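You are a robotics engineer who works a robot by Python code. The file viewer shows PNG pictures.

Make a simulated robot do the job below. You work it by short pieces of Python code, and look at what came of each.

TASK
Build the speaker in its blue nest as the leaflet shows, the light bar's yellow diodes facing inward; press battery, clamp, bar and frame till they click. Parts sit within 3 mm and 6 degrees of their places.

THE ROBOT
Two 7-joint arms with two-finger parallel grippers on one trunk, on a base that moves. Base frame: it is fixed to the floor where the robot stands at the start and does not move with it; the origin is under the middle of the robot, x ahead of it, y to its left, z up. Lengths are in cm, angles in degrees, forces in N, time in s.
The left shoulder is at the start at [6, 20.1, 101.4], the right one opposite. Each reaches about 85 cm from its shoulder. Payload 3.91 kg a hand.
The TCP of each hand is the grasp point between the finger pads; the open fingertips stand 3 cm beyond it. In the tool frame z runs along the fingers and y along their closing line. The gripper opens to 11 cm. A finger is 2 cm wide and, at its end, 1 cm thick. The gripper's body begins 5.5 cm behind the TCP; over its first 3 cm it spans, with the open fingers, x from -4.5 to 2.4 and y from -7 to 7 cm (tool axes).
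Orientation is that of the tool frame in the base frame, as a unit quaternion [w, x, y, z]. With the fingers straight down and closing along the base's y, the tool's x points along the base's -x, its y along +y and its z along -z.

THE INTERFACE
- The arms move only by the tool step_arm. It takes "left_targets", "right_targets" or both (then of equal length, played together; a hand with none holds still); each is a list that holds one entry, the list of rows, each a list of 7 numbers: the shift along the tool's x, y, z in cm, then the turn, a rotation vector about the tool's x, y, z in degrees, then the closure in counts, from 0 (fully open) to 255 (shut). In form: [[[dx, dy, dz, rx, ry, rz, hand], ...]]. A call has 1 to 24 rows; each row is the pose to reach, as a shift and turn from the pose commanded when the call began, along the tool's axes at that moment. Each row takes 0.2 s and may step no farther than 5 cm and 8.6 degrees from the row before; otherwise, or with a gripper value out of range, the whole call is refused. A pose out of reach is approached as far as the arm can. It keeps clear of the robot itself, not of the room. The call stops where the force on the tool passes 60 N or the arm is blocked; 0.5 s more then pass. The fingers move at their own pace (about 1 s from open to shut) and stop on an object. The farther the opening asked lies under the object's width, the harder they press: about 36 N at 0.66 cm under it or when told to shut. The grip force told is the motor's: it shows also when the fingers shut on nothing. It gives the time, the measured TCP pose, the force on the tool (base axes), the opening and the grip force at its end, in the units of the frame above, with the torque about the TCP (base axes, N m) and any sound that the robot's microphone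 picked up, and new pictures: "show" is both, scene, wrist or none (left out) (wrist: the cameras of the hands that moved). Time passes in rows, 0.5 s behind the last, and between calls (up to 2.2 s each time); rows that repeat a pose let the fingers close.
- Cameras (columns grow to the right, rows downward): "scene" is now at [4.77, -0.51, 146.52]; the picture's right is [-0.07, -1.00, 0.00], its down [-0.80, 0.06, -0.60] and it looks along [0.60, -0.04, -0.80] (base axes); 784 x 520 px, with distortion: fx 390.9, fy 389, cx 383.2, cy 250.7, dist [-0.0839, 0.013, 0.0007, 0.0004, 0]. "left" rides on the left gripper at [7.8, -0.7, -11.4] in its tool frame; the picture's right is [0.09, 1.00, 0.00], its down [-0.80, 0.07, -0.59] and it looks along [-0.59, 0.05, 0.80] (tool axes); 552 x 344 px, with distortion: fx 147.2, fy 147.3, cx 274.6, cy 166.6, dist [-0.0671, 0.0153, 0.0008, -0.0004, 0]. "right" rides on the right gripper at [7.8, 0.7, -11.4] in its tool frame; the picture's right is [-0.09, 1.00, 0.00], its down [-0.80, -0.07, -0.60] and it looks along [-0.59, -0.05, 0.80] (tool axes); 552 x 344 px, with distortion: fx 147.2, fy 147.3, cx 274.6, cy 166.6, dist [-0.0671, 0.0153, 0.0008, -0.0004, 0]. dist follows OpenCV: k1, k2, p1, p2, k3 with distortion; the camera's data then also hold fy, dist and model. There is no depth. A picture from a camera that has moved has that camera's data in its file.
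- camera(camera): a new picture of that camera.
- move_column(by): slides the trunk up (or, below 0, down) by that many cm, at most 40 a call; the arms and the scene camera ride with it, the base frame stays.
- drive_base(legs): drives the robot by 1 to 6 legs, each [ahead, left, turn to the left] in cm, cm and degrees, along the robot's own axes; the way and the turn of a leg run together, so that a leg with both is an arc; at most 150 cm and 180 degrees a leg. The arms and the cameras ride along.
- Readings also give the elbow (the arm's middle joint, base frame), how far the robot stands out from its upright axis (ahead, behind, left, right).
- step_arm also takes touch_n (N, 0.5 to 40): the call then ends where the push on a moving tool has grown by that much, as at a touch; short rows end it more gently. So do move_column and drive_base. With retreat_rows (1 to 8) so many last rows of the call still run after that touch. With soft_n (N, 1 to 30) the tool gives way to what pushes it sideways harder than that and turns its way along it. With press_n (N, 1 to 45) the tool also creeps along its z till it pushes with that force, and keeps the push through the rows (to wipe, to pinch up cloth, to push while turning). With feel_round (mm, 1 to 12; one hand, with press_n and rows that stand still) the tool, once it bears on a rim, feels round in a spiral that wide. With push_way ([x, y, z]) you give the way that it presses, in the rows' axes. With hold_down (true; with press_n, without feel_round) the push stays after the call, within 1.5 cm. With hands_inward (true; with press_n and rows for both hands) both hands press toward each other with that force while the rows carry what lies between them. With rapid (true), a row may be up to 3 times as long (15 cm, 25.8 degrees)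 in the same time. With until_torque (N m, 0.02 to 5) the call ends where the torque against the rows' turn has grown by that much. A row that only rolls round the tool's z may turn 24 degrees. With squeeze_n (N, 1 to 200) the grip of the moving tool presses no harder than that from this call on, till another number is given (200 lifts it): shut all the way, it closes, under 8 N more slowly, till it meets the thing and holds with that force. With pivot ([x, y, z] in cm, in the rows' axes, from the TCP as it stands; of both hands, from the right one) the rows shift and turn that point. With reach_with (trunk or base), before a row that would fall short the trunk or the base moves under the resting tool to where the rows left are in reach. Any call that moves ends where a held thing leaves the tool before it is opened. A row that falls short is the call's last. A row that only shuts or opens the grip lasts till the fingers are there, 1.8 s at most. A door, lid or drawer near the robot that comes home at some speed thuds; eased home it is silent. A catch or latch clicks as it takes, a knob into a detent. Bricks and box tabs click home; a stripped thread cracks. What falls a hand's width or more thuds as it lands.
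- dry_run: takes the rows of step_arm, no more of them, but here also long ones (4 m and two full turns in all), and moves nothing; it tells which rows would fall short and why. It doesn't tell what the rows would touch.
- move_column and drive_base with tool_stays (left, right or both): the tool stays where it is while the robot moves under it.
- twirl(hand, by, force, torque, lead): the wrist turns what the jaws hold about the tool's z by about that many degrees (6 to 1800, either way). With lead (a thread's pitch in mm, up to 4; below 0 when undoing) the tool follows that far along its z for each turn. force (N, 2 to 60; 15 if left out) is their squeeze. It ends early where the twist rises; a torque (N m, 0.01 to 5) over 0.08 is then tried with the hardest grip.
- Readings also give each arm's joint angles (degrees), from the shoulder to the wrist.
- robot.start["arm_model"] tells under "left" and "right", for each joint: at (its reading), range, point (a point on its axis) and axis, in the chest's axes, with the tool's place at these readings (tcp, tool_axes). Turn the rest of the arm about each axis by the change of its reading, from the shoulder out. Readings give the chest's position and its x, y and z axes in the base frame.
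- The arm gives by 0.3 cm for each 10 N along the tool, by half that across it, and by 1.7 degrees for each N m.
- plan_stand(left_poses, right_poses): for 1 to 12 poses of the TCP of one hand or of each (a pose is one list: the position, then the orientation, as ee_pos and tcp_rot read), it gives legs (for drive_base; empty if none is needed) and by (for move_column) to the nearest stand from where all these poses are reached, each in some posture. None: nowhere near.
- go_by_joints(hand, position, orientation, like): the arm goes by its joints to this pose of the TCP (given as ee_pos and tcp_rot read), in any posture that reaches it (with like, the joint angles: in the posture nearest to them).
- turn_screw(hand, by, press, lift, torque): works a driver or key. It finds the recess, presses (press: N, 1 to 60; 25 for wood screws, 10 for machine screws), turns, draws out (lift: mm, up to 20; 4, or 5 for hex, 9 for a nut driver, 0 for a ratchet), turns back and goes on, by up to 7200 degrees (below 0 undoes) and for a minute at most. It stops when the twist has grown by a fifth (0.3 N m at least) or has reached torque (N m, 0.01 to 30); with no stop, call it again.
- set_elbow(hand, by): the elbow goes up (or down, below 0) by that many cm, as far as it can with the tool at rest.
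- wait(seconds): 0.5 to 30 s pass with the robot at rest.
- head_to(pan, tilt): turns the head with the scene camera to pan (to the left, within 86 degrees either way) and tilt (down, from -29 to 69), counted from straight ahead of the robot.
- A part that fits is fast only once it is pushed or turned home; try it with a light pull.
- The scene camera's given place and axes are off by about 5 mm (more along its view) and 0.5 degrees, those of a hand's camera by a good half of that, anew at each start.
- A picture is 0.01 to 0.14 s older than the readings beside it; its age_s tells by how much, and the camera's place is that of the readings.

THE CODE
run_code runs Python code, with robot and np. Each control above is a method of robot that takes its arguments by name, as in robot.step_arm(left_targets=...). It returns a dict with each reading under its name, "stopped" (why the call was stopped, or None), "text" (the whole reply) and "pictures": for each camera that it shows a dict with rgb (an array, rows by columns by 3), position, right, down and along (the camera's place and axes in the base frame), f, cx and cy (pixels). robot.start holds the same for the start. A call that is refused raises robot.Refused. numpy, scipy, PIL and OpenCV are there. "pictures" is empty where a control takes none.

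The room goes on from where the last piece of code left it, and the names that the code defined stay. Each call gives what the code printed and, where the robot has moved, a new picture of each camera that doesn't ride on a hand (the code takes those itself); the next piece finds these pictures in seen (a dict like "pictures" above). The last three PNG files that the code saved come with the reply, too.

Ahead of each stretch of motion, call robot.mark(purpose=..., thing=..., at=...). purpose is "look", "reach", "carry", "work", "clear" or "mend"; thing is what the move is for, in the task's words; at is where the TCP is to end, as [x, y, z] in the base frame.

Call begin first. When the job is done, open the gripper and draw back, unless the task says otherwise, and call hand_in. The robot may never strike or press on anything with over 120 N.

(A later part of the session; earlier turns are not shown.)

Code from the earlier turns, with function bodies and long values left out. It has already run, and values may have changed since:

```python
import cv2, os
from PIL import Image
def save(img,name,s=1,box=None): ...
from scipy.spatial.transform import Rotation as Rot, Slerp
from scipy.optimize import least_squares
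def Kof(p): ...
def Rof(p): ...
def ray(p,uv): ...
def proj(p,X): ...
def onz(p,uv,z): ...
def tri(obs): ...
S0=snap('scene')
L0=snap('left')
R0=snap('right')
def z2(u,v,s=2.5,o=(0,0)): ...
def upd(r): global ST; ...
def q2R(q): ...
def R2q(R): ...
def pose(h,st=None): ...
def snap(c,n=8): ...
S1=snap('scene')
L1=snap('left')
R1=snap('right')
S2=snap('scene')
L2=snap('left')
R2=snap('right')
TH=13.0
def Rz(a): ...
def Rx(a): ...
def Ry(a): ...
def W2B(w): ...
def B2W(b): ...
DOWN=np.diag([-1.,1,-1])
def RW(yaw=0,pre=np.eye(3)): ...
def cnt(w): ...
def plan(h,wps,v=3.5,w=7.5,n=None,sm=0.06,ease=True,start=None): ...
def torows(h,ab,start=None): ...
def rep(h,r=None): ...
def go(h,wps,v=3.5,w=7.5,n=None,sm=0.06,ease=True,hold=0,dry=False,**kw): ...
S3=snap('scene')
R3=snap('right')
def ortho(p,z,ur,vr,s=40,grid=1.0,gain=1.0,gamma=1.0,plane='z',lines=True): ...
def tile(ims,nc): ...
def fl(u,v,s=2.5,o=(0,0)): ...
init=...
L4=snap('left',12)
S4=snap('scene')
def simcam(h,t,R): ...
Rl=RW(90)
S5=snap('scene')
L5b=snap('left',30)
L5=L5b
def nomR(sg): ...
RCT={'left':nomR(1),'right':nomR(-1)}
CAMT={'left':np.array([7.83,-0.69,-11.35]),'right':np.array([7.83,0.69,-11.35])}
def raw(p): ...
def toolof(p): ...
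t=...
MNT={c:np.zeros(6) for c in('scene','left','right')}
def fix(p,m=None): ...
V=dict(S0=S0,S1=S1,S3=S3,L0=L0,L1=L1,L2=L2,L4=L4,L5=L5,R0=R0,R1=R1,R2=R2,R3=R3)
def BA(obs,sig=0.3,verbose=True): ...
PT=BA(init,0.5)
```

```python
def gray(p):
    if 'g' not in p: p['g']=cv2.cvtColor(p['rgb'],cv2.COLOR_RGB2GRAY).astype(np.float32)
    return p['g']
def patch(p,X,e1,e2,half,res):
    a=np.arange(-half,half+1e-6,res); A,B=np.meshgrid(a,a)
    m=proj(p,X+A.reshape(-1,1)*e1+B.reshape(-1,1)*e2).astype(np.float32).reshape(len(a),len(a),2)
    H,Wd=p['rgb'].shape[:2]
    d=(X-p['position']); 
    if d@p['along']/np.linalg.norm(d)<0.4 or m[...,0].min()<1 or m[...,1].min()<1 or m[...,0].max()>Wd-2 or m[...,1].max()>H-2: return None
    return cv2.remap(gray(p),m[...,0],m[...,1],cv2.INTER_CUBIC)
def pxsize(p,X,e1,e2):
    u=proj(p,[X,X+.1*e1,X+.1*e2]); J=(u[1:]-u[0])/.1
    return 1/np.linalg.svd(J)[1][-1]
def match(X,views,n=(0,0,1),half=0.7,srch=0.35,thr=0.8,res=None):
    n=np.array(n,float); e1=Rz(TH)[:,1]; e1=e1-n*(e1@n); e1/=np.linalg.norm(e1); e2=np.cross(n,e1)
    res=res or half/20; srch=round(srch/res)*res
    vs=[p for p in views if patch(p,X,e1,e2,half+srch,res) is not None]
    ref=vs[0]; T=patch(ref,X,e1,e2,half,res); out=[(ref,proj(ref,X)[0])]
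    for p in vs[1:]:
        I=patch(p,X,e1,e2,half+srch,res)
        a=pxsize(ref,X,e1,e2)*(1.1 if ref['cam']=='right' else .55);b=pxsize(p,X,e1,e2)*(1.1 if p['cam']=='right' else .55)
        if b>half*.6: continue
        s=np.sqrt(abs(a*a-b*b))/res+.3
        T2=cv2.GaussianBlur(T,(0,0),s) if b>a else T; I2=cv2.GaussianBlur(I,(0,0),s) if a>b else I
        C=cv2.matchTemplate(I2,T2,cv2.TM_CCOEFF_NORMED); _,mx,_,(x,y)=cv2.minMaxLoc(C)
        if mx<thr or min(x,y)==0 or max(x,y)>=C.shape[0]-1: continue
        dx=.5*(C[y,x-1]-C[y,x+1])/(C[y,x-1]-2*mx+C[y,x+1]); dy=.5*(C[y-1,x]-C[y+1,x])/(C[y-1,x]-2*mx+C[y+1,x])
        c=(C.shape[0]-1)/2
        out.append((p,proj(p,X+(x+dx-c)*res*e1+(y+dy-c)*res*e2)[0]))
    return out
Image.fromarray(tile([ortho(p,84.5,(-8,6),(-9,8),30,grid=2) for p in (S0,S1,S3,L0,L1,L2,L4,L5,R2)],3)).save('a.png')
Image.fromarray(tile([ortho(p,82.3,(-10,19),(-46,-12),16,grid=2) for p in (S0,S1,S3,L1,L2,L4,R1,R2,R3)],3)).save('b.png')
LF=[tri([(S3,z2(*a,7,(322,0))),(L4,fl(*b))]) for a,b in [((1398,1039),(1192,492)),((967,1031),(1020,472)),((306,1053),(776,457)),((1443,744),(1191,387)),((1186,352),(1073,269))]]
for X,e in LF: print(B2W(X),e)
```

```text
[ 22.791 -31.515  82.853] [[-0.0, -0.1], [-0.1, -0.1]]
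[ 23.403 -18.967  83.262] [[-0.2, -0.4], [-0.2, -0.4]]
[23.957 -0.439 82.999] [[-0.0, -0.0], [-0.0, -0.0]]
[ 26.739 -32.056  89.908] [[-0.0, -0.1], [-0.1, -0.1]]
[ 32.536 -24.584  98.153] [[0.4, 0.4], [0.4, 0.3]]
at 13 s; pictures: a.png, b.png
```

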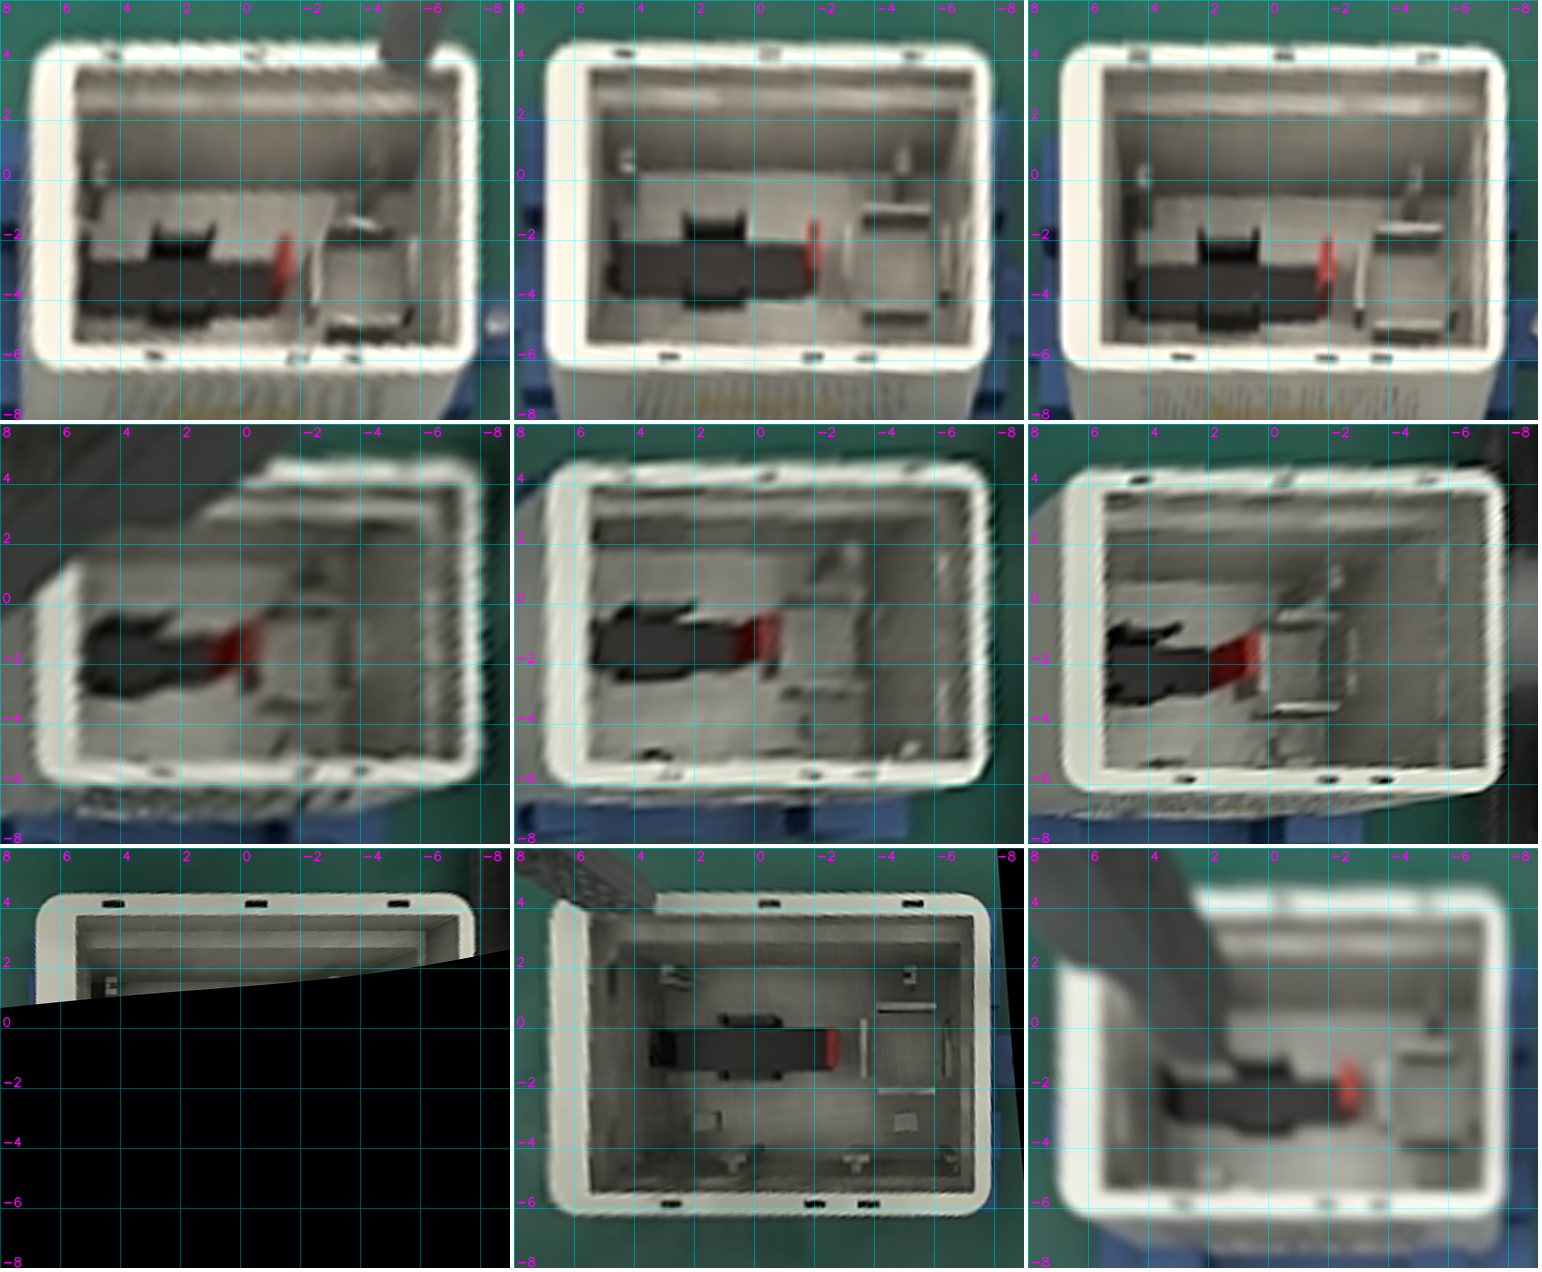

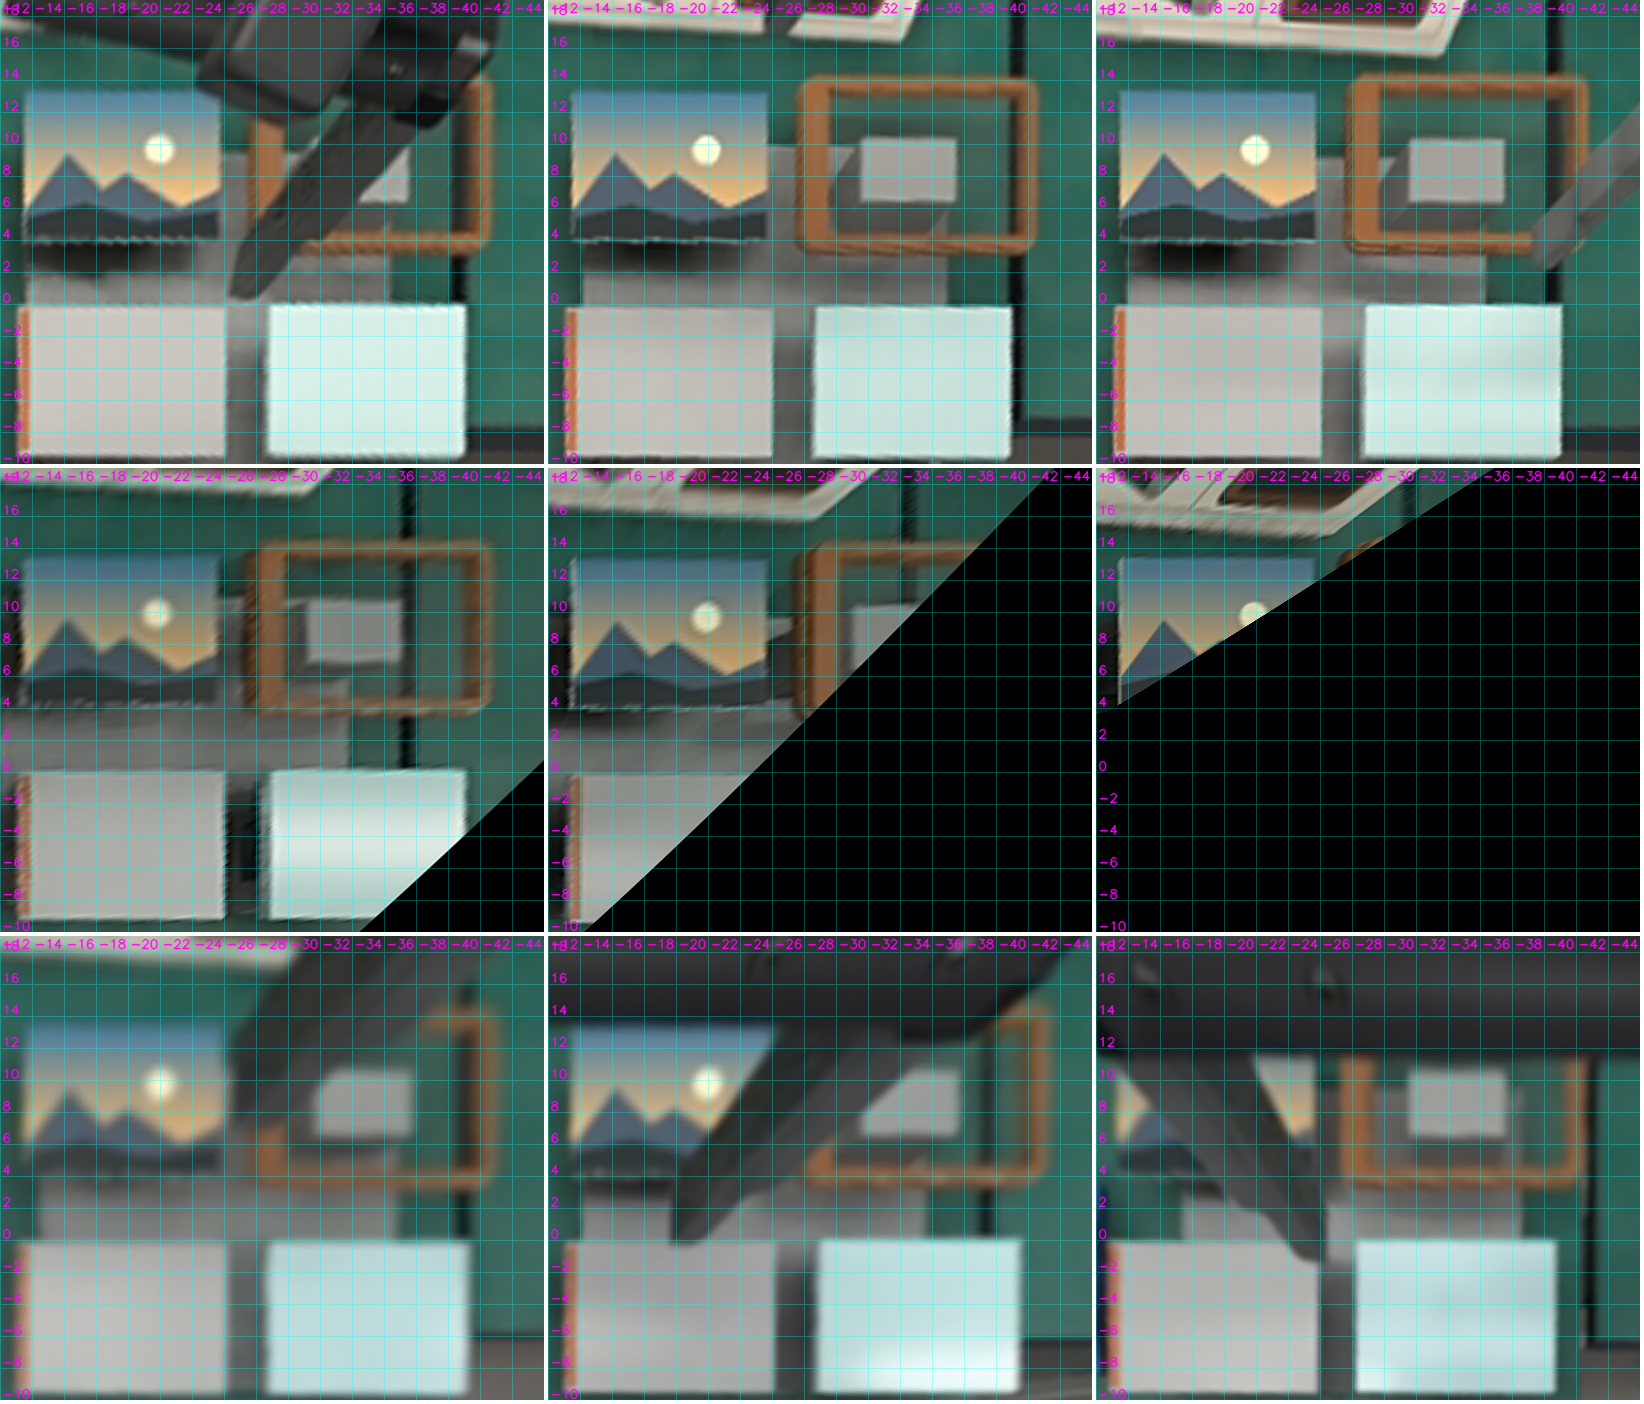

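```python
Xl=np.array([x for x,e in LF]); cl=Xl.mean(0); nl=np.linalg.svd(Xl-cl)[2][2]; nl*=np.sign(nl[2])
def onplane(p,uv,c,n):
    d=ray(p,uv); return p['position']+d*(((c-p['position'])@n)/(d@n))[:,None]
FE={}
def order(X,vs,n=(0,0,1)):
    n=np.array(n,float); e1=Rz(TH)[:,1]; e2=np.cross(n,e1)
    return sorted(vs,key=lambda p:pxsize(p,X,e1,e2)*(2 if p['cam']=='right' else 1))
up=(0,0,1)
for k in ['sF1','sF2','sF3','sB2','sB3']: FE[k]=[PT[k].copy(),up,0.6,L5]; FE[k][0][2]=84.5
FE['sB1']=[W2B([4.13,4.25,84.5]),up,0.6,L4]
for k in ['tFL','tFR']: FE[k]=[PT[k].copy(),up,0.9,L2]
FE['tBR']=[PT['tBR'].copy(),up,0.9,S3]
for k in ['nL','nR']: FE[k]=[PT[k].copy(),up,0.7,S3]
FE['sun']=[PT['sun'].copy(),up,1.4,S3]
for i,w in enumerate([(8.7,-16.2),(7.6,-19.3),(6.5,-23.2)]): FE['pic%d'%i]=[W2B([*w,82.3]),up,1.3,S3]
for i,w in enumerate([(-0.2,-26.1),(-9.5,-26.1),(-0.2,-13.4),(-9.5,-13.4),(13.2,-13.5)]): FE['sh%d'%i]=[W2B([*w,82.3]),up,0.9,S3]
for i,w in enumerate([(-5.7,-7.4),(4,-7.4),(-5.7,5.9)]): FE['rc%d'%i]=[W2B([*w,84.5]),up,0.8,L5]
FE['rc3']=[W2B([4,5.9,84.5]),up,0.8,L4]
for i,uv in enumerate([(360,155),(401,155),(452,150),(512,152),(505,130),(528,105),(486,103),(443,105),(402,104),(360,107),(357,57),(401,57),(446,57),(489,56),(532,58),(360,17),(410,17),(460,17)]):
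    FE['lf%d'%i]=[onplane(S3,uv,cl,nl)[0],nl,2.5,S3]
for i,uv in enumerate([(572,387),(447,411)]): FE['fl%d'%i]=[onz(S3,uv,0)[0],up,6,S3]
FE['newR']=[onz(L2,fl(320,568),79)[0],up,0.9,L2]
FE['new']=[onz(L2,fl(277,557),79)[0],up,1.5,L2]
def collect(views):
    obs={}
    for k,(X,n,half,ref) in FE.items():
        o=match(X,[ref]+[p for p in views if p is not ref],n,half,srch=max(0.35,half*.3),thr=0.85)
        if len(o)>=2: obs[k]=[(p,uv,0.2 if not k.startswith(('sh','rc','n','t')) else 0.35) for p,uv in o]
    return obs
for it in range(2):
    OBS=collect(list(V.values())); PT=BA(OBS)
    for k in PT:
        if len(OBS[k])>2: FE[k][0]=PT[k]
for k,X in PT.items(): print(k,B2W(X),' '.join(o[0]['name'] for o in OBS[k]))
```

```text
scene [ 0.19  -0.447 -0.125  0.078 -0.468  0.022] sd [0.051 0.055 0.052 0.036 0.037 0.043]
left [ 0.05   0.481 -0.737 -0.167  0.17  -0.086] sd [0.017 0.051 0.033 0.041 0.022 0.045]
right [ 0.276  0.171 -0.596  0.14  -0.51   0.257] sd [0.038 0.045 0.056 0.057 0.046 0.049]
L5 7 med [-0.03  0.02] rms 0.15 | S0 36 med [ 0.1  -0.13] rms 0.44 | S1 32 med [-0.02  0.09] rms 0.15 | S3 41 med [-0.04  0.04] rms 0.18 | L1 31 med [-0.05 -0.08] rms 0.19 | L2 32 med [0.1  0.12] rms 0.19 | R0 11 med [0.38 0.15] rms 0.44 | R1 25 med [ 0.01 -0.02] rms 0.36 | R2 17 med [-0.09 -0.08] rms 0.18 | L0 14 med [ 0.07 -0.16] rms 0.25 | R3 8 med [0.11 0.16] rms 0.37 | L4 15 med [-0.09 -0.06] rms 0.19 | 
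scene [ 0.228 -0.411 -0.09   0.051 -0.441  0.073] sd [0.05  0.054 0.051 0.035 0.036 0.042]
left [ 0.038  0.443 -0.716 -0.136  0.16  -0.064] sd [0.016 0.048 0.032 0.037 0.021 0.044]
right [ 0.276  0.276 -0.516 -0.031 -0.526  0.335] sd [0.038 0.046 0.053 0.056 0.045 0.044]
L5 7 med [-0.03  0.01] rms 0.17 | S0 35 med [ 0.1  -0.13] rms 0.34 | S1 32 med [-0.05  0.11] rms 0.15 | S3 41 med [-0.03  0.05] rms 0.16 | L0 20 med [ 0.06 -0.2 ] rms 0.21 | L1 32 med [-0.06 -0.08] rms 0.18 | L2 30 med [0.09 0.17] rms 0.22 | R1 23 med [-0.02  0.04] rms 0.25 | R2 17 med [-0.16 -0.15] rms 0.26 | R0 14 med [0.4  0.21] rms 0.57 | R3 11 med [0.11 0.13] rms 0.37 | L4 16 med [-0.08 -0.02] rms 0.17 | 
sF1 [-5.907  3.012 84.747] L5 S0 S1 S3 L0 L1 L2 R1 R2
sF2 [-5.973 -1.948 84.74 ] L5 S0 S1 S3 L0 L1 L2 R0 R1 R2 R3
sF3 [-5.943 -3.754 84.75 ] L5 S0 S1 S3 L0 L1 L2 R1 R2 R3
sB2 [ 4.061 -0.517 84.694] L5 S0 S1 S3 L1 L2 L4 R1 R2
sB3 [ 4.149 -5.314 84.702] L5 S1 S3 L0 L1 L2 L4 R1 R2
sB1 [ 4.107  4.322 84.699] L4 S0 S1 S3 L1 L2
tFL [-8.714 37.024 79.333] L2 S0 S1 S3 L0 L1 R0 R2
tFR [-8.658 15.844 79.07 ] L2 S0 S1 S3 L0 L1 R0
tBR [14.68  15.847 79.101] S3 S0 S1 L0 L2 L4
nL [-0.988  9.486 79.134] S3 S0 S1 L0 L1 L2
nR [ -1.052 -10.366  79.238] S3 S0 S1 R1 R2
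sun [  9.785 -21.86   82.611] S3 S0 S1 L0 L1 L2 R0 R1 R2
pic0 [  8.562 -16.051  82.599] S3 S0 S1 L0 L1 L2 L4 R0 R1 R2
pic1 [  7.506 -19.118  82.619] S3 S0 S1 L0 L1 L2 R0 R1 R2
pic2 [  6.418 -23.024  82.607] S3 S0 S1 L0 L1 L2 R0 R1
sh0 [  0.227 -26.226  81.845] S3 S0 S1 R0 R2
sh1 [ -9.428 -25.903  82.692] S3 S0 S1 L0 L1 R1 R2 R3
sh2 [ -0.451 -13.287  82.827] S3 S0 S1 R0 R1 R2 R3
sh3 [ -9.479 -13.382  82.675] S3 S0 S1 L0 L1 R0 R1 R2 R3
sh4 [ 13.134 -13.403  82.445] S3 S0 S1 L1 L2 L4 R1
rc0 [-5.728 -7.371 84.687] L5 S0 S1 S3 L0 L1 L2 R0 R1 R2 R3
rc1 [ 4.038 -7.443 84.63 ] S0 S1 S3 L0 L1 L2 L4 R0 R1 R2 R3
rc2 [-5.753  5.898 84.678] L5 S0 S1 S3 L0 L1 L2 R0 R1 R2
rc3 [ 4.037  5.905 84.649] L4 S0 S1 S3 L1 L2 R1 R3
lf0 [23.441  0.773 82.264] S3 S0 S1 L4 R1 R3
lf1 [22.581 -7.295 82.452] S3 R1
lf2 [ 22.921 -17.296  82.936] S3 S1 L1 L2 L4 R1
lf3 [ 22.131 -29.277  82.549] S3 L1 L2 L4 R1
lf4 [ 24.349 -27.528  86.249] S3 L1 L2 L4
lf5 [ 26.604 -31.701  90.297] S3 L0 L1 L2 L4
lf6 [ 27.057 -23.485  90.599] S3 L1 L2 L4
lf7 [ 27.164 -15.332  90.267] S3 L1 L2
lf8 [27.991 -7.761 90.261] S3 S0
lf9 [28.055  0.262 89.951] S3 S0 S1
lf10 [32.489  0.337 97.485] S3 S0 S1
lf11 [31.96  -7.728 97.495] S3 S0
lf12 [ 31.571 -15.745  97.458] S3 S0 L1 L2
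lf13 [ 31.219 -23.616  97.722] S3 L1 L2 L4
lf14 [ 30.8   -31.72   97.542] S3 L1 L4
lf15 [ 35.449  -0.45  103.482] S0 S1 R3
lf16 [ 35.152  -9.181 103.345] S0 S1 L2 R3
lf17 [ 34.934 -18.1   103.282] S0 L1
fl0 [  2.284 -75.833 -17.093] S3 S0
newR [-5.182 54.919 79.33 ] L2 S0 S1 S3 L0 L1
new [-4.78  59.421 79.376] L2 S0 S1 L0 L1 R0 R1
at 13 s; pictures: none, as the robot has not moved
```

```python
def crop(p,box,s,lines=(),pts=(),gain=1.0,gamma=1.0,flip=False,ticks=10):
    x0,y0,x1,y1=box
    im=cv2.resize(np.ascontiguousarray(p['rgb'][y0:y1,x0:x1]),None,fx=s,fy=s,interpolation=cv2.INTER_CUBIC)
    if gain!=1 or gamma!=1: im=np.clip(255*(np.clip(im/255.*gain,0,1))**gamma,0,255).astype(np.uint8)
    tf=lambda uv:((uv-[x0,y0]+.5)*s-.5)
    for L in lines:
        col=(255,0,0)
        if isinstance(L,tuple): L,col=L
        L=np.array(L,float); L=np.concatenate([np.linspace(a,b,8) for a,b in zip(L[:-1],L[1:])])
        cv2.polylines(im,[(tf(proj(p,L))*16).astype(np.int32)],False,col,1,cv2.LINE_AA,4)
    for X in pts:
        c=tf(proj(p,X))[0]; cv2.drawMarker(im,(int(round(c[0])),int(round(c[1]))),(0,255,0),cv2.MARKER_CROSS,9,1)
    if ticks:
        for x in range(-(-x0//ticks)*ticks,x1,ticks):
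            X=int((x-x0+.5)*s); cv2.line(im,(X,0),(X,8),(255,255,0)); cv2.putText(im,str(x),(X-10,20),0,0.35,(255,255,0),1,cv2.LINE_AA)
        for y in range(-(-y0//ticks)*ticks,y1,ticks):
            Y=int((y-y0+.5)*s); cv2.line(im,(0,Y),(8,Y),(255,255,0)); cv2.putText(im,str(y),(10,Y+4),0,0.35,(255,255,0),1,cv2.LINE_AA)
    return im
def fing(t,R,op):
    out=[]
    for sg in(-1,1):
        y=sg*op/2
        out.append(t+np.array([[1,y,-3],[1,y,3],[-1,y,3],[-1,y,-3]])@R.T)
        out.append(t+np.array([[1,y,3],[1,y+sg,3],[-1,y+sg,3],[-1,y,3]])@R.T)
    return out
def show(ims,nc,name='a.png'): Image.fromarray(tile(ims,nc)).save(name)
show([crop(L4,(175,125,375,195),8,fing(*toolof(L4),11),gamma=.7),crop(R3,(175,125,375,195),8,fing(*toolof(R3),11),gamma=.7)],1)
show([crop(S3,(95,160,245,245),9,fing(*toolof(L2),11),gamma=.7),crop(S3,(585,160,735,245),9,fing(*toolof(R3),11),gamma=.7)],1,'b.png')
show([crop(S1,(370,160,520,245),9,fing(*toolof(R1),11),gamma=.7),crop(R2,(440,125,552,200),10,fing(*toolof(L2),11),gamma=.7)],1,'c.png')
```

```text
at 13 s; pictures: a.png, b.png, c.png
```

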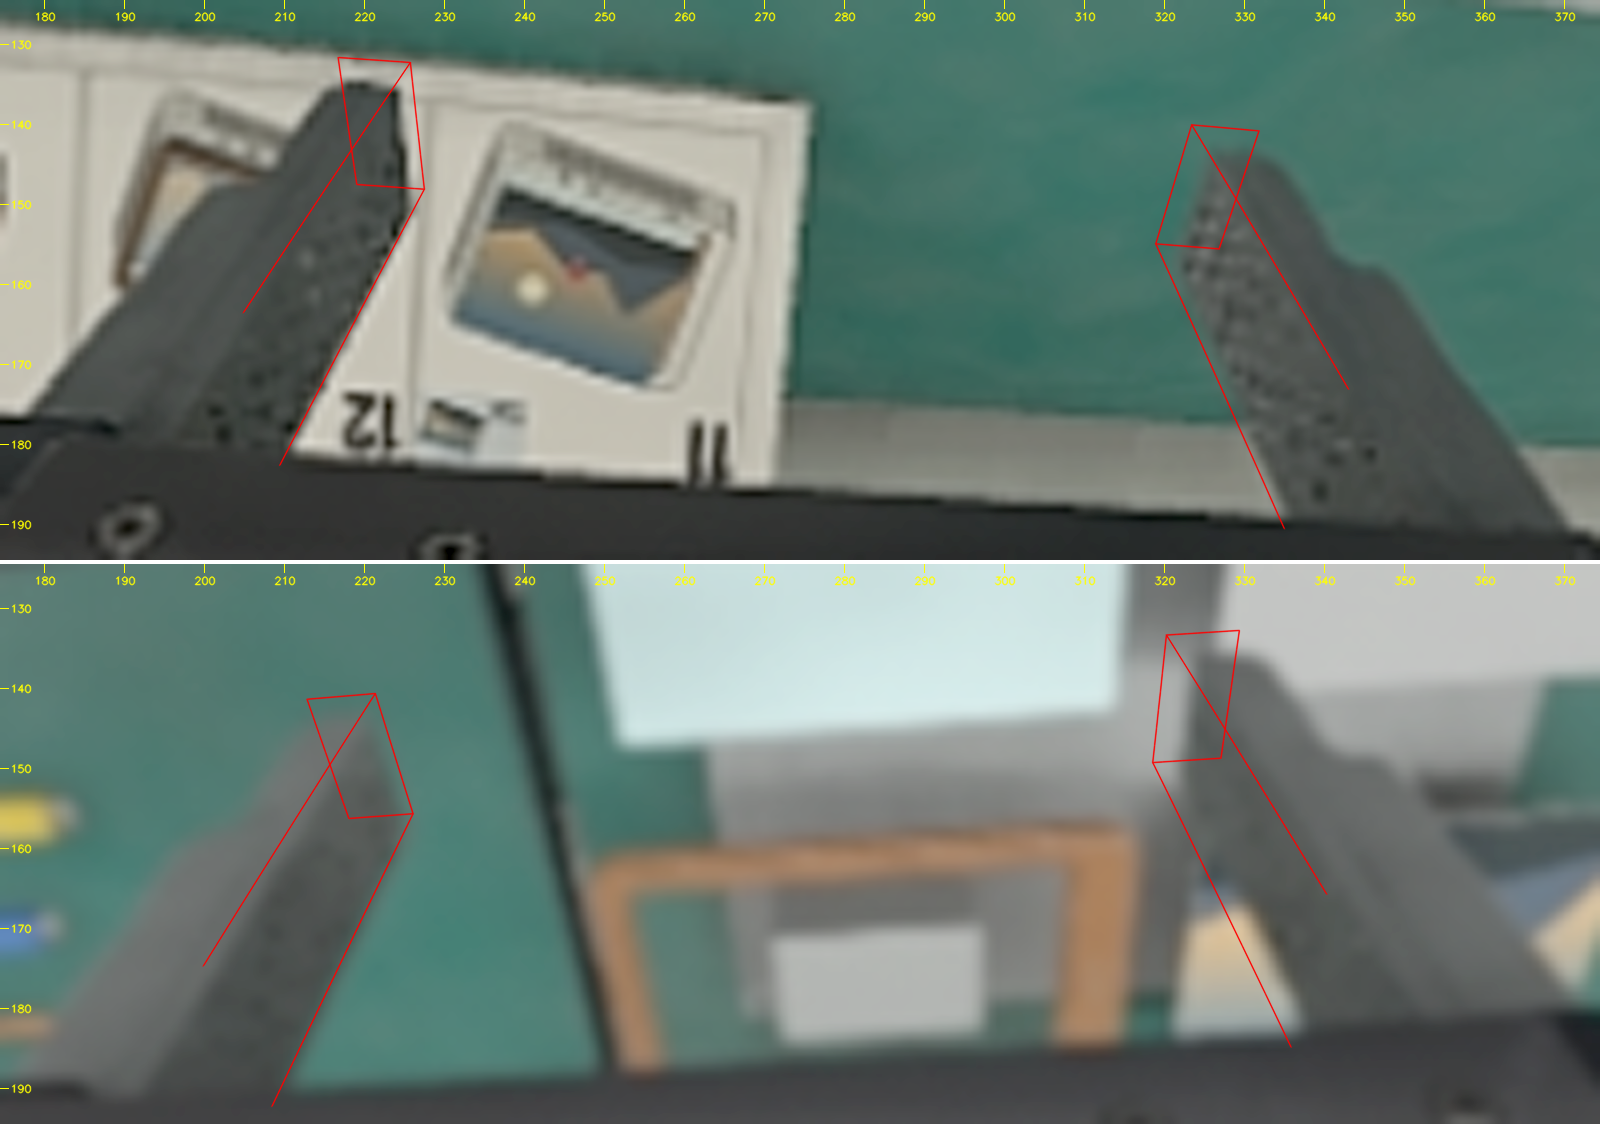

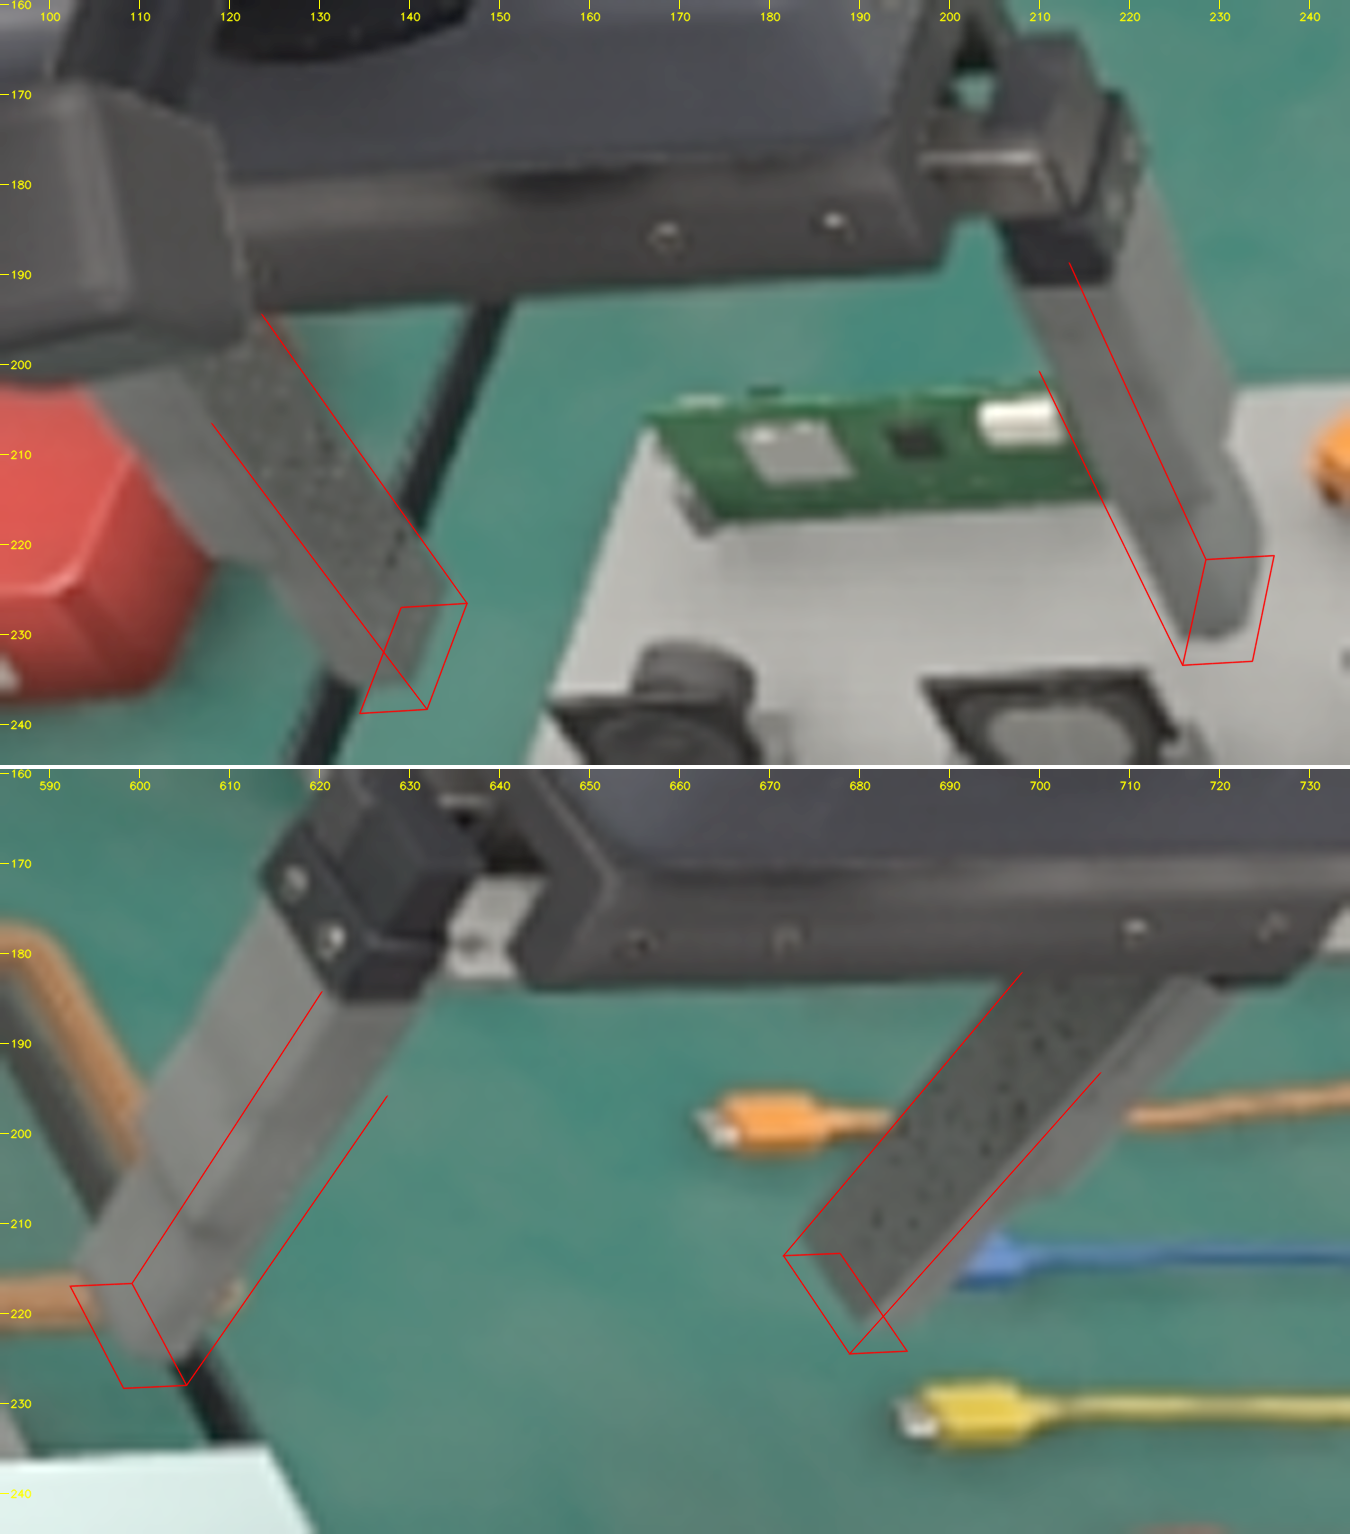

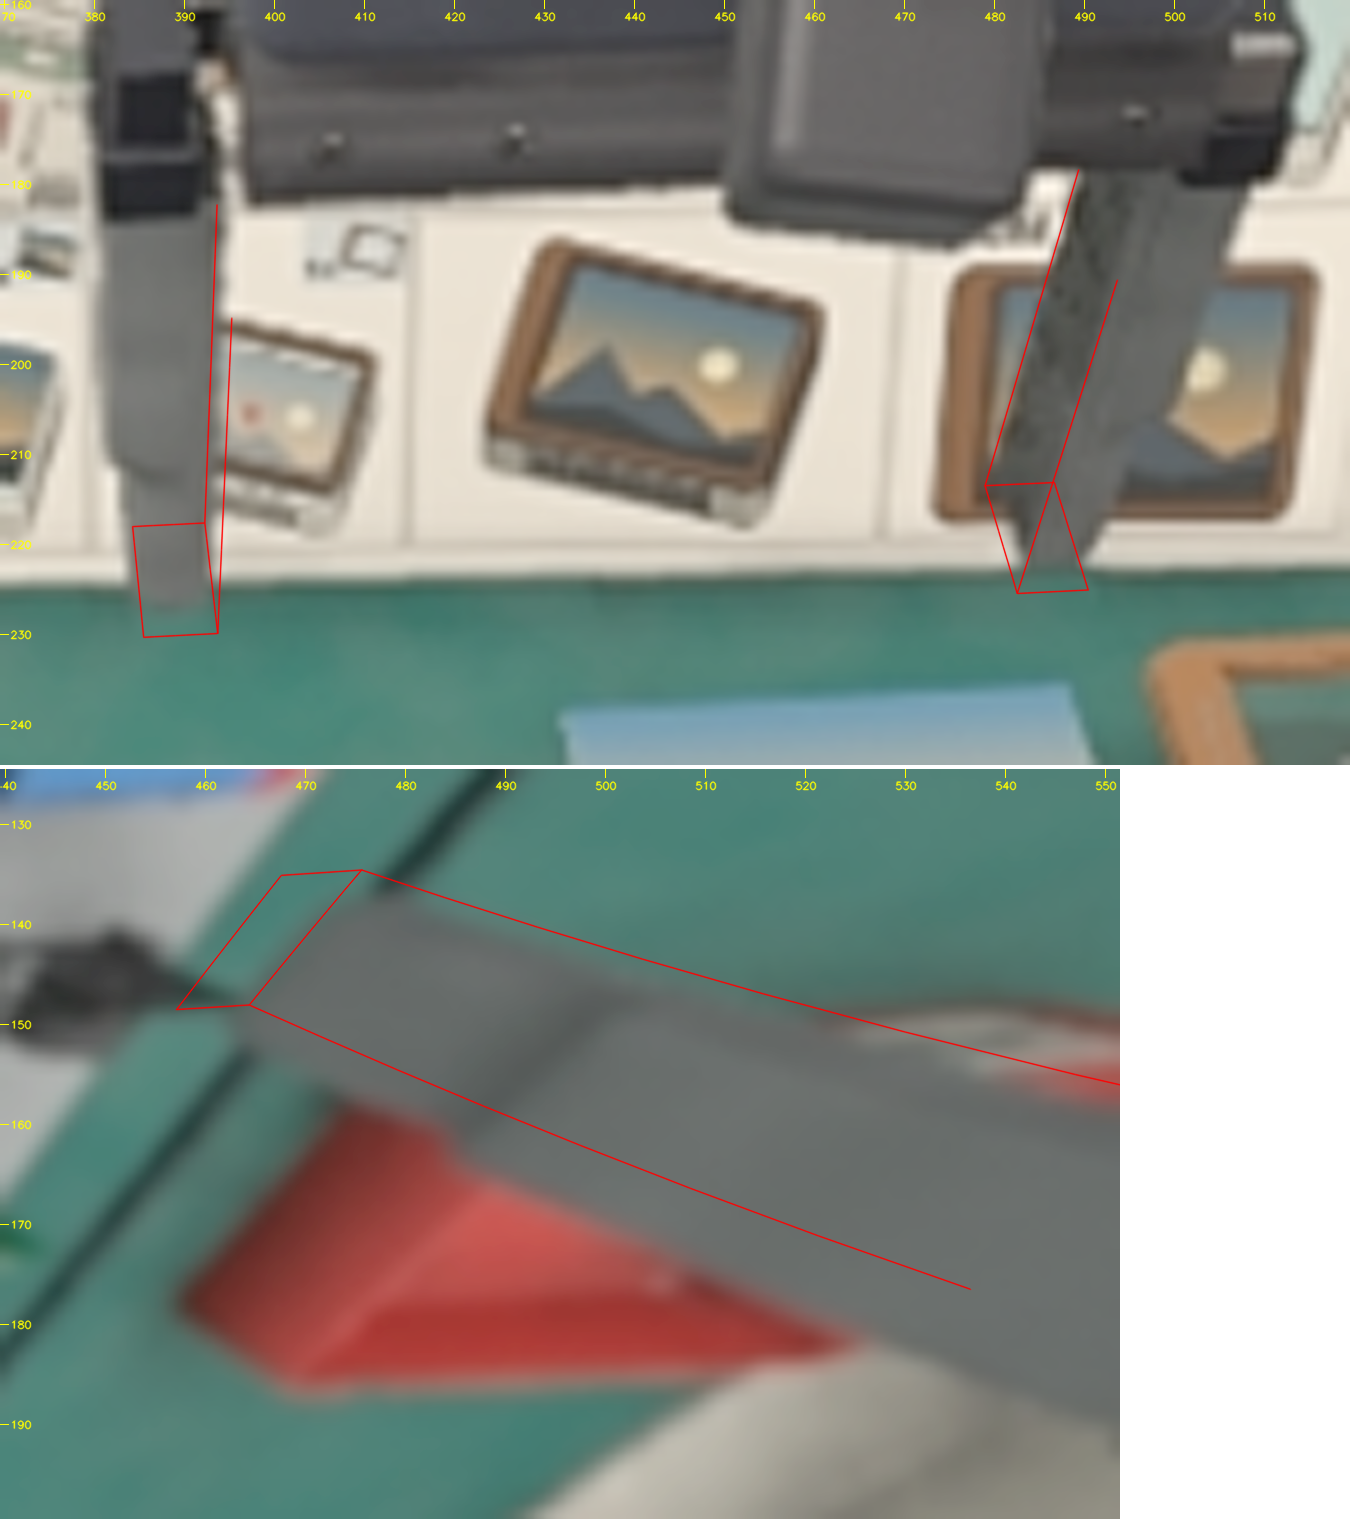

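```python
c8=lambda x,y: z2(x,y,8,(175,125))
KN=[] # (view, toolview, tool xyz, uv, sigma)
for xyz,uv in [((1,-5.5,3),(398,85)),((-1,-5.5,3),(409,208)),((1,5.5,3),(1213,150)),((-1,5.5,3),(1179,266))]: KN.append((L2,L2,xyz,c8(*uv),0.3))
for xyz,uv in [((1,-5.5,3),(368,713)),((-1,-5.5,3),(402,832)),((1,5.5,3),(1198,655)),((-1,5.5,3),(1184,780))]: KN.append((R2,R2,xyz,c8(uv[0],uv[1]-564),0.5))
KN+=[(S3,L2,(1,5.5,3),z2(408,683,9,(95,160)),.5),(S3,L2,(-1,5.5,3),z2(450,578,9,(95,160)),.5),(S3,L2,(1,-5.5,3),z2(1182,640,9,(95,160)),.5),
     (S3,R3,(-1,-5.5,3),z2(797,1228-769,9,(585,160)),.5),(S3,R3,(1,-5.5,3),z2(860,1326-769,9,(585,160)),.5),(S1,R1,(1,5.5,3),z2(207,606,9,(370,160)),.5)]
TS={'a':[(L2,L2,fl(470,356)),(R2,R2,fl(484,374)),(S3,R3,z2(640,945-769,9,(585,160))),(S1,R1,z2(331,148,9,(370,160)))],
    'b':[(L2,L2,fl(561,359)),(R2,R2,fl(586,368)),(S3,R3,z2(788,940-769,9,(585,160))),(S1,R1,z2(514,140,9,(370,160)))],
    'c':[(L2,L2,fl(801,374)),(R2,R2,fl(832,355)),(S3,R3,z2(1136,932-769,9,(585,160))),(S3,L2,z2(667,237,9,(95,160)))],
    'd':[(L2,L2,fl(902,381)),(R2,R2,fl(925,351)),(S3,R3,z2(1274,928-769,9,(585,160))),(S3,L2,z2(835,227,9,(95,160))),(S1,R1,z2(1134,116,9,(370,160)))]}
def fix(p,m=None,e=None):
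    c,Rc=raw(p); m=MNT[p['cam']] if m is None else m
    m=m+(p.get('e',np.zeros(6)) if e is None else e)
    p['position']=c+Rc.T@m[:3]
    p['right'],p['down'],p['along']=Rot.from_rotvec(m[3:],degrees=True).as_matrix()@Rc
    return p
def BA(obs,sv=(.03,.05),verbose=True):
    names=list(obs); X0=np.array([tri([o[:2] for o in obs[k]])[0] for k in names])
    views={}
    for i,k in enumerate(names):
        for o in obs[k]: 
            e=views.setdefault(id(o[0]),[o[0],[],[],[]]); e[1].append(i); e[2].append(o[1]); e[3].append(o[2])
    views=list(views.values()); nv=len(views); N=30+6*nv
    cams=['scene','left','right']; pri=np.r_[[.5,.5,.8,.5,.5,.5],[.3,.3,.4,.3,.3,.3],[.3,.3,.4,.3,.3,.3],[100]*12,([sv[0]]*3+[sv[1]]*3)*nv]
    def f(x):
        X=x[N:].reshape(-1,3); r=[]
        for i,(p,idx,uv,sg) in enumerate(views):
            j=cams.index(p['cam']); fix(p,x[6*j:6*j+6],x[30+6*i:36+6*i])
            r.append(((proj(p,X[idx])-np.array(uv))/np.array(sg)[:,None]).ravel())
        r.append(x[:N]/pri)
        for i,k in enumerate(TS):
            for p,tv,uv in TS[k]:
                t,R=toolof(tv); r.append((proj(p,t+R@x[18+3*i:21+3*i])[0]-uv)/0.5)
        for p,tv,xyz,uv,sg in KN:
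            t,R=toolof(tv); r.append((proj(p,t+R@xyz)[0]-uv)/sg)
        return np.concatenate(r)
    x0=np.r_[np.concatenate([MNT[c] for c in cams]),[2.4,4.5,-6,2.4,2.5,-6,2.4,-2.5,-6,2.4,-4.5,-6],np.zeros(6*nv),X0.ravel()]
    pid=np.concatenate([np.repeat(v[1],2) for v in views])
    def jac(x):
        r0=f(x); J=np.zeros((len(r0),len(x)))
        for j in range(N):
            y=x.copy(); y[j]+=1e-4; J[:,j]=(f(y)-r0)/1e-4
        for a in range(3):
            y=x.copy(); y[N+a::3]+=1e-4; d=(f(y)-r0)/1e-4
            J[np.arange(len(pid)),N+3*pid+a]=d[:len(pid)]
        return J
    s=least_squares(f,x0,jac,loss='soft_l1',f_scale=1.5,max_nfev=25)
    for j,c in enumerate(cams): MNT[c]=s.x[6*j:6*j+6].copy()
    for i,v in enumerate(views): v[0]['e']=s.x[30+6*i:36+6*i].copy()
    r=f(s.x)
    for p in V.values(): fix(p)
    X=s.x[N:].reshape(-1,3); sd=np.sqrt(np.diag(np.linalg.pinv(s.jac.T@s.jac)))
    if verbose:
        for j,c in enumerate(cams): print(c,MNT[c],'sd',sd[6*j:6*j+6])
        print(s.x[18:30].reshape(4,3).round(2).tolist(),r[-2*len(KN):].round(1))
        for p,idx,uv,sg in views:
            e=proj(p,X[idx])-np.array(uv); print(p['name'],len(idx),'rms',np.sqrt((e**2).mean()).round(2),'dW',(raw(p)[1].T@p['e'][:3])@Rz(TH),p['e'][3:])
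    return dict(zip(names,X))
OBS.pop('fl0',None);FE.pop('fl0');FE.pop('fl1')
PT=BA(OBS,(.08,.1))
for k,X in PT.items():
    if not k.startswith('lf'): print(k,B2W(X),end='; ')
```

```text
scene [ 0.367 -0.061  0.374  0.034 -0.392  0.069] sd [0.082 0.109 0.073 0.113 0.078 0.067]
left [-0.07  -0.179 -0.202  0.221  0.105 -0.093] sd [0.049 0.062 0.06  0.12  0.076 0.063]
right [ 0.145 -0.096  0.135  0.098 -0.586  0.332] sd [0.064 0.072 0.072 0.118 0.081 0.073]
[[2.25, 4.56, -6.27], [2.24, 2.5, -6.27], [2.17, -2.55, -6.18], [2.17, -4.63, -6.19]] [ 0.7 -1.1  2.5  1.6 -0.8 -1.3 -2.9  0.8  0.6  0.1  2.   1.1 -1.6 -0.4 -2.1  1.  -0.9  0.4 -1.1  0.1 -3.9 -0.1  0.5  0.1  1.4  0.2  0.9 -0.1]
L5 7 rms 0.19 dW [ 0.062 -0.037  0.017] [-0.003  0.039 -0.024]
S0 34 rms 0.12 dW [ 0.036 -0.013 -0.041] [-0.02  -0.016  0.006]
S1 32 rms 0.11 dW [-0.014  0.013  0.003] [-0.001 -0.018  0.022]
S3 40 rms 0.1 dW [-0.019 -0.017  0.033] [ 0.023  0.021 -0.026]
L0 20 rms 0.12 dW [ 0.022  0.043 -0.064] [-0.005 -0.03  -0.006]
L1 32 rms 0.13 dW [ 0.02  -0.     0.045] [ 0.023 -0.018 -0.024]
L2 30 rms 0.13 dW [ 0.107  0.01  -0.014] [ 0.099 -0.06   0.049]
R1 23 rms 0.21 dW [-0.013 -0.037 -0.013] [-0.009  0.004  0.079]
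R2 17 rms 0.15 dW [-0.08  -0.021  0.033] [ 0.009  0.035 -0.007]
R0 14 rms 0.36 dW [0.018 0.048 0.03 ] [ 0.016 -0.11  -0.079]
R3 11 rms 0.27 dW [ 0.097  0.018 -0.077] [-0.004  0.01   0.038]
L4 16 rms 0.12 dW [-0.104 -0.004 -0.048] [-0.087  0.09  -0.003]
sF1 [-5.773  2.927 83.923]; sF2 [-5.83  -2.054 83.902]; sF3 [-5.799 -3.868 83.905]; sB2 [ 4.233 -0.634 83.905]; sB3 [ 4.323 -5.439 83.899]; sB1 [ 4.281  4.212 83.916]; tFL [-8.611 37.032 78.559]; tFR [-8.536 15.813 78.289]; tBR [14.94  15.799 78.285]; nL [-0.835  9.427 78.332]; nR [ -0.913 -10.51   78.445]; sun [ 10.011 -22.052  81.776]; pic0 [  8.761 -16.217  81.787]; pic1 [  7.733 -19.309  81.774]; pic2 [  6.651 -23.235  81.742]; sh0 [  0.312 -26.356  81.166]; sh1 [ -9.277 -26.094  81.835]; sh2 [ -0.305 -13.429  82.06 ]; sh3 [ -9.336 -13.532  81.844]; sh4 [ 13.335 -13.55   81.667]; rc0 [-5.569 -7.497 83.839]; rc1 [ 4.211 -7.568 83.833]; rc2 [-5.62   5.824 83.874]; rc3 [ 4.208  5.806 83.867]; newR [-5.102 54.932 78.638]; new [-4.654 59.495 78.583];
at 13 s; pictures: none, as the robot has not moved
```

```python
L5=dict(L5,rgb=snap('left',60)['rgb']); L5.pop('g',None); V['L5']=L5
show([ortho(L5,83.9,(-6.5,5),(-8.3,7.3),100,grid=1,gain=1.3,gamma=.8,lines=True)],1)
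show([crop(L5,(280,15,325,80),20,gain=2,ticks=5),crop(L5,(270,95,315,160),20,gain=2.2,ticks=5)],2,'b.png')
show([crop(L2,(65,80,195,155),12,gain=1.4,ticks=5)],1,'c.png')
print(B2W(L5['position']),B2W(L2['position']),B2W(S3['position']))
```

```text
[ -1.519  -4.742 100.283] [-11.275  23.352 107.963] [-37.012   1.093 131.28 ]
at 13 s; pictures: a.png, b.png, c.png
```

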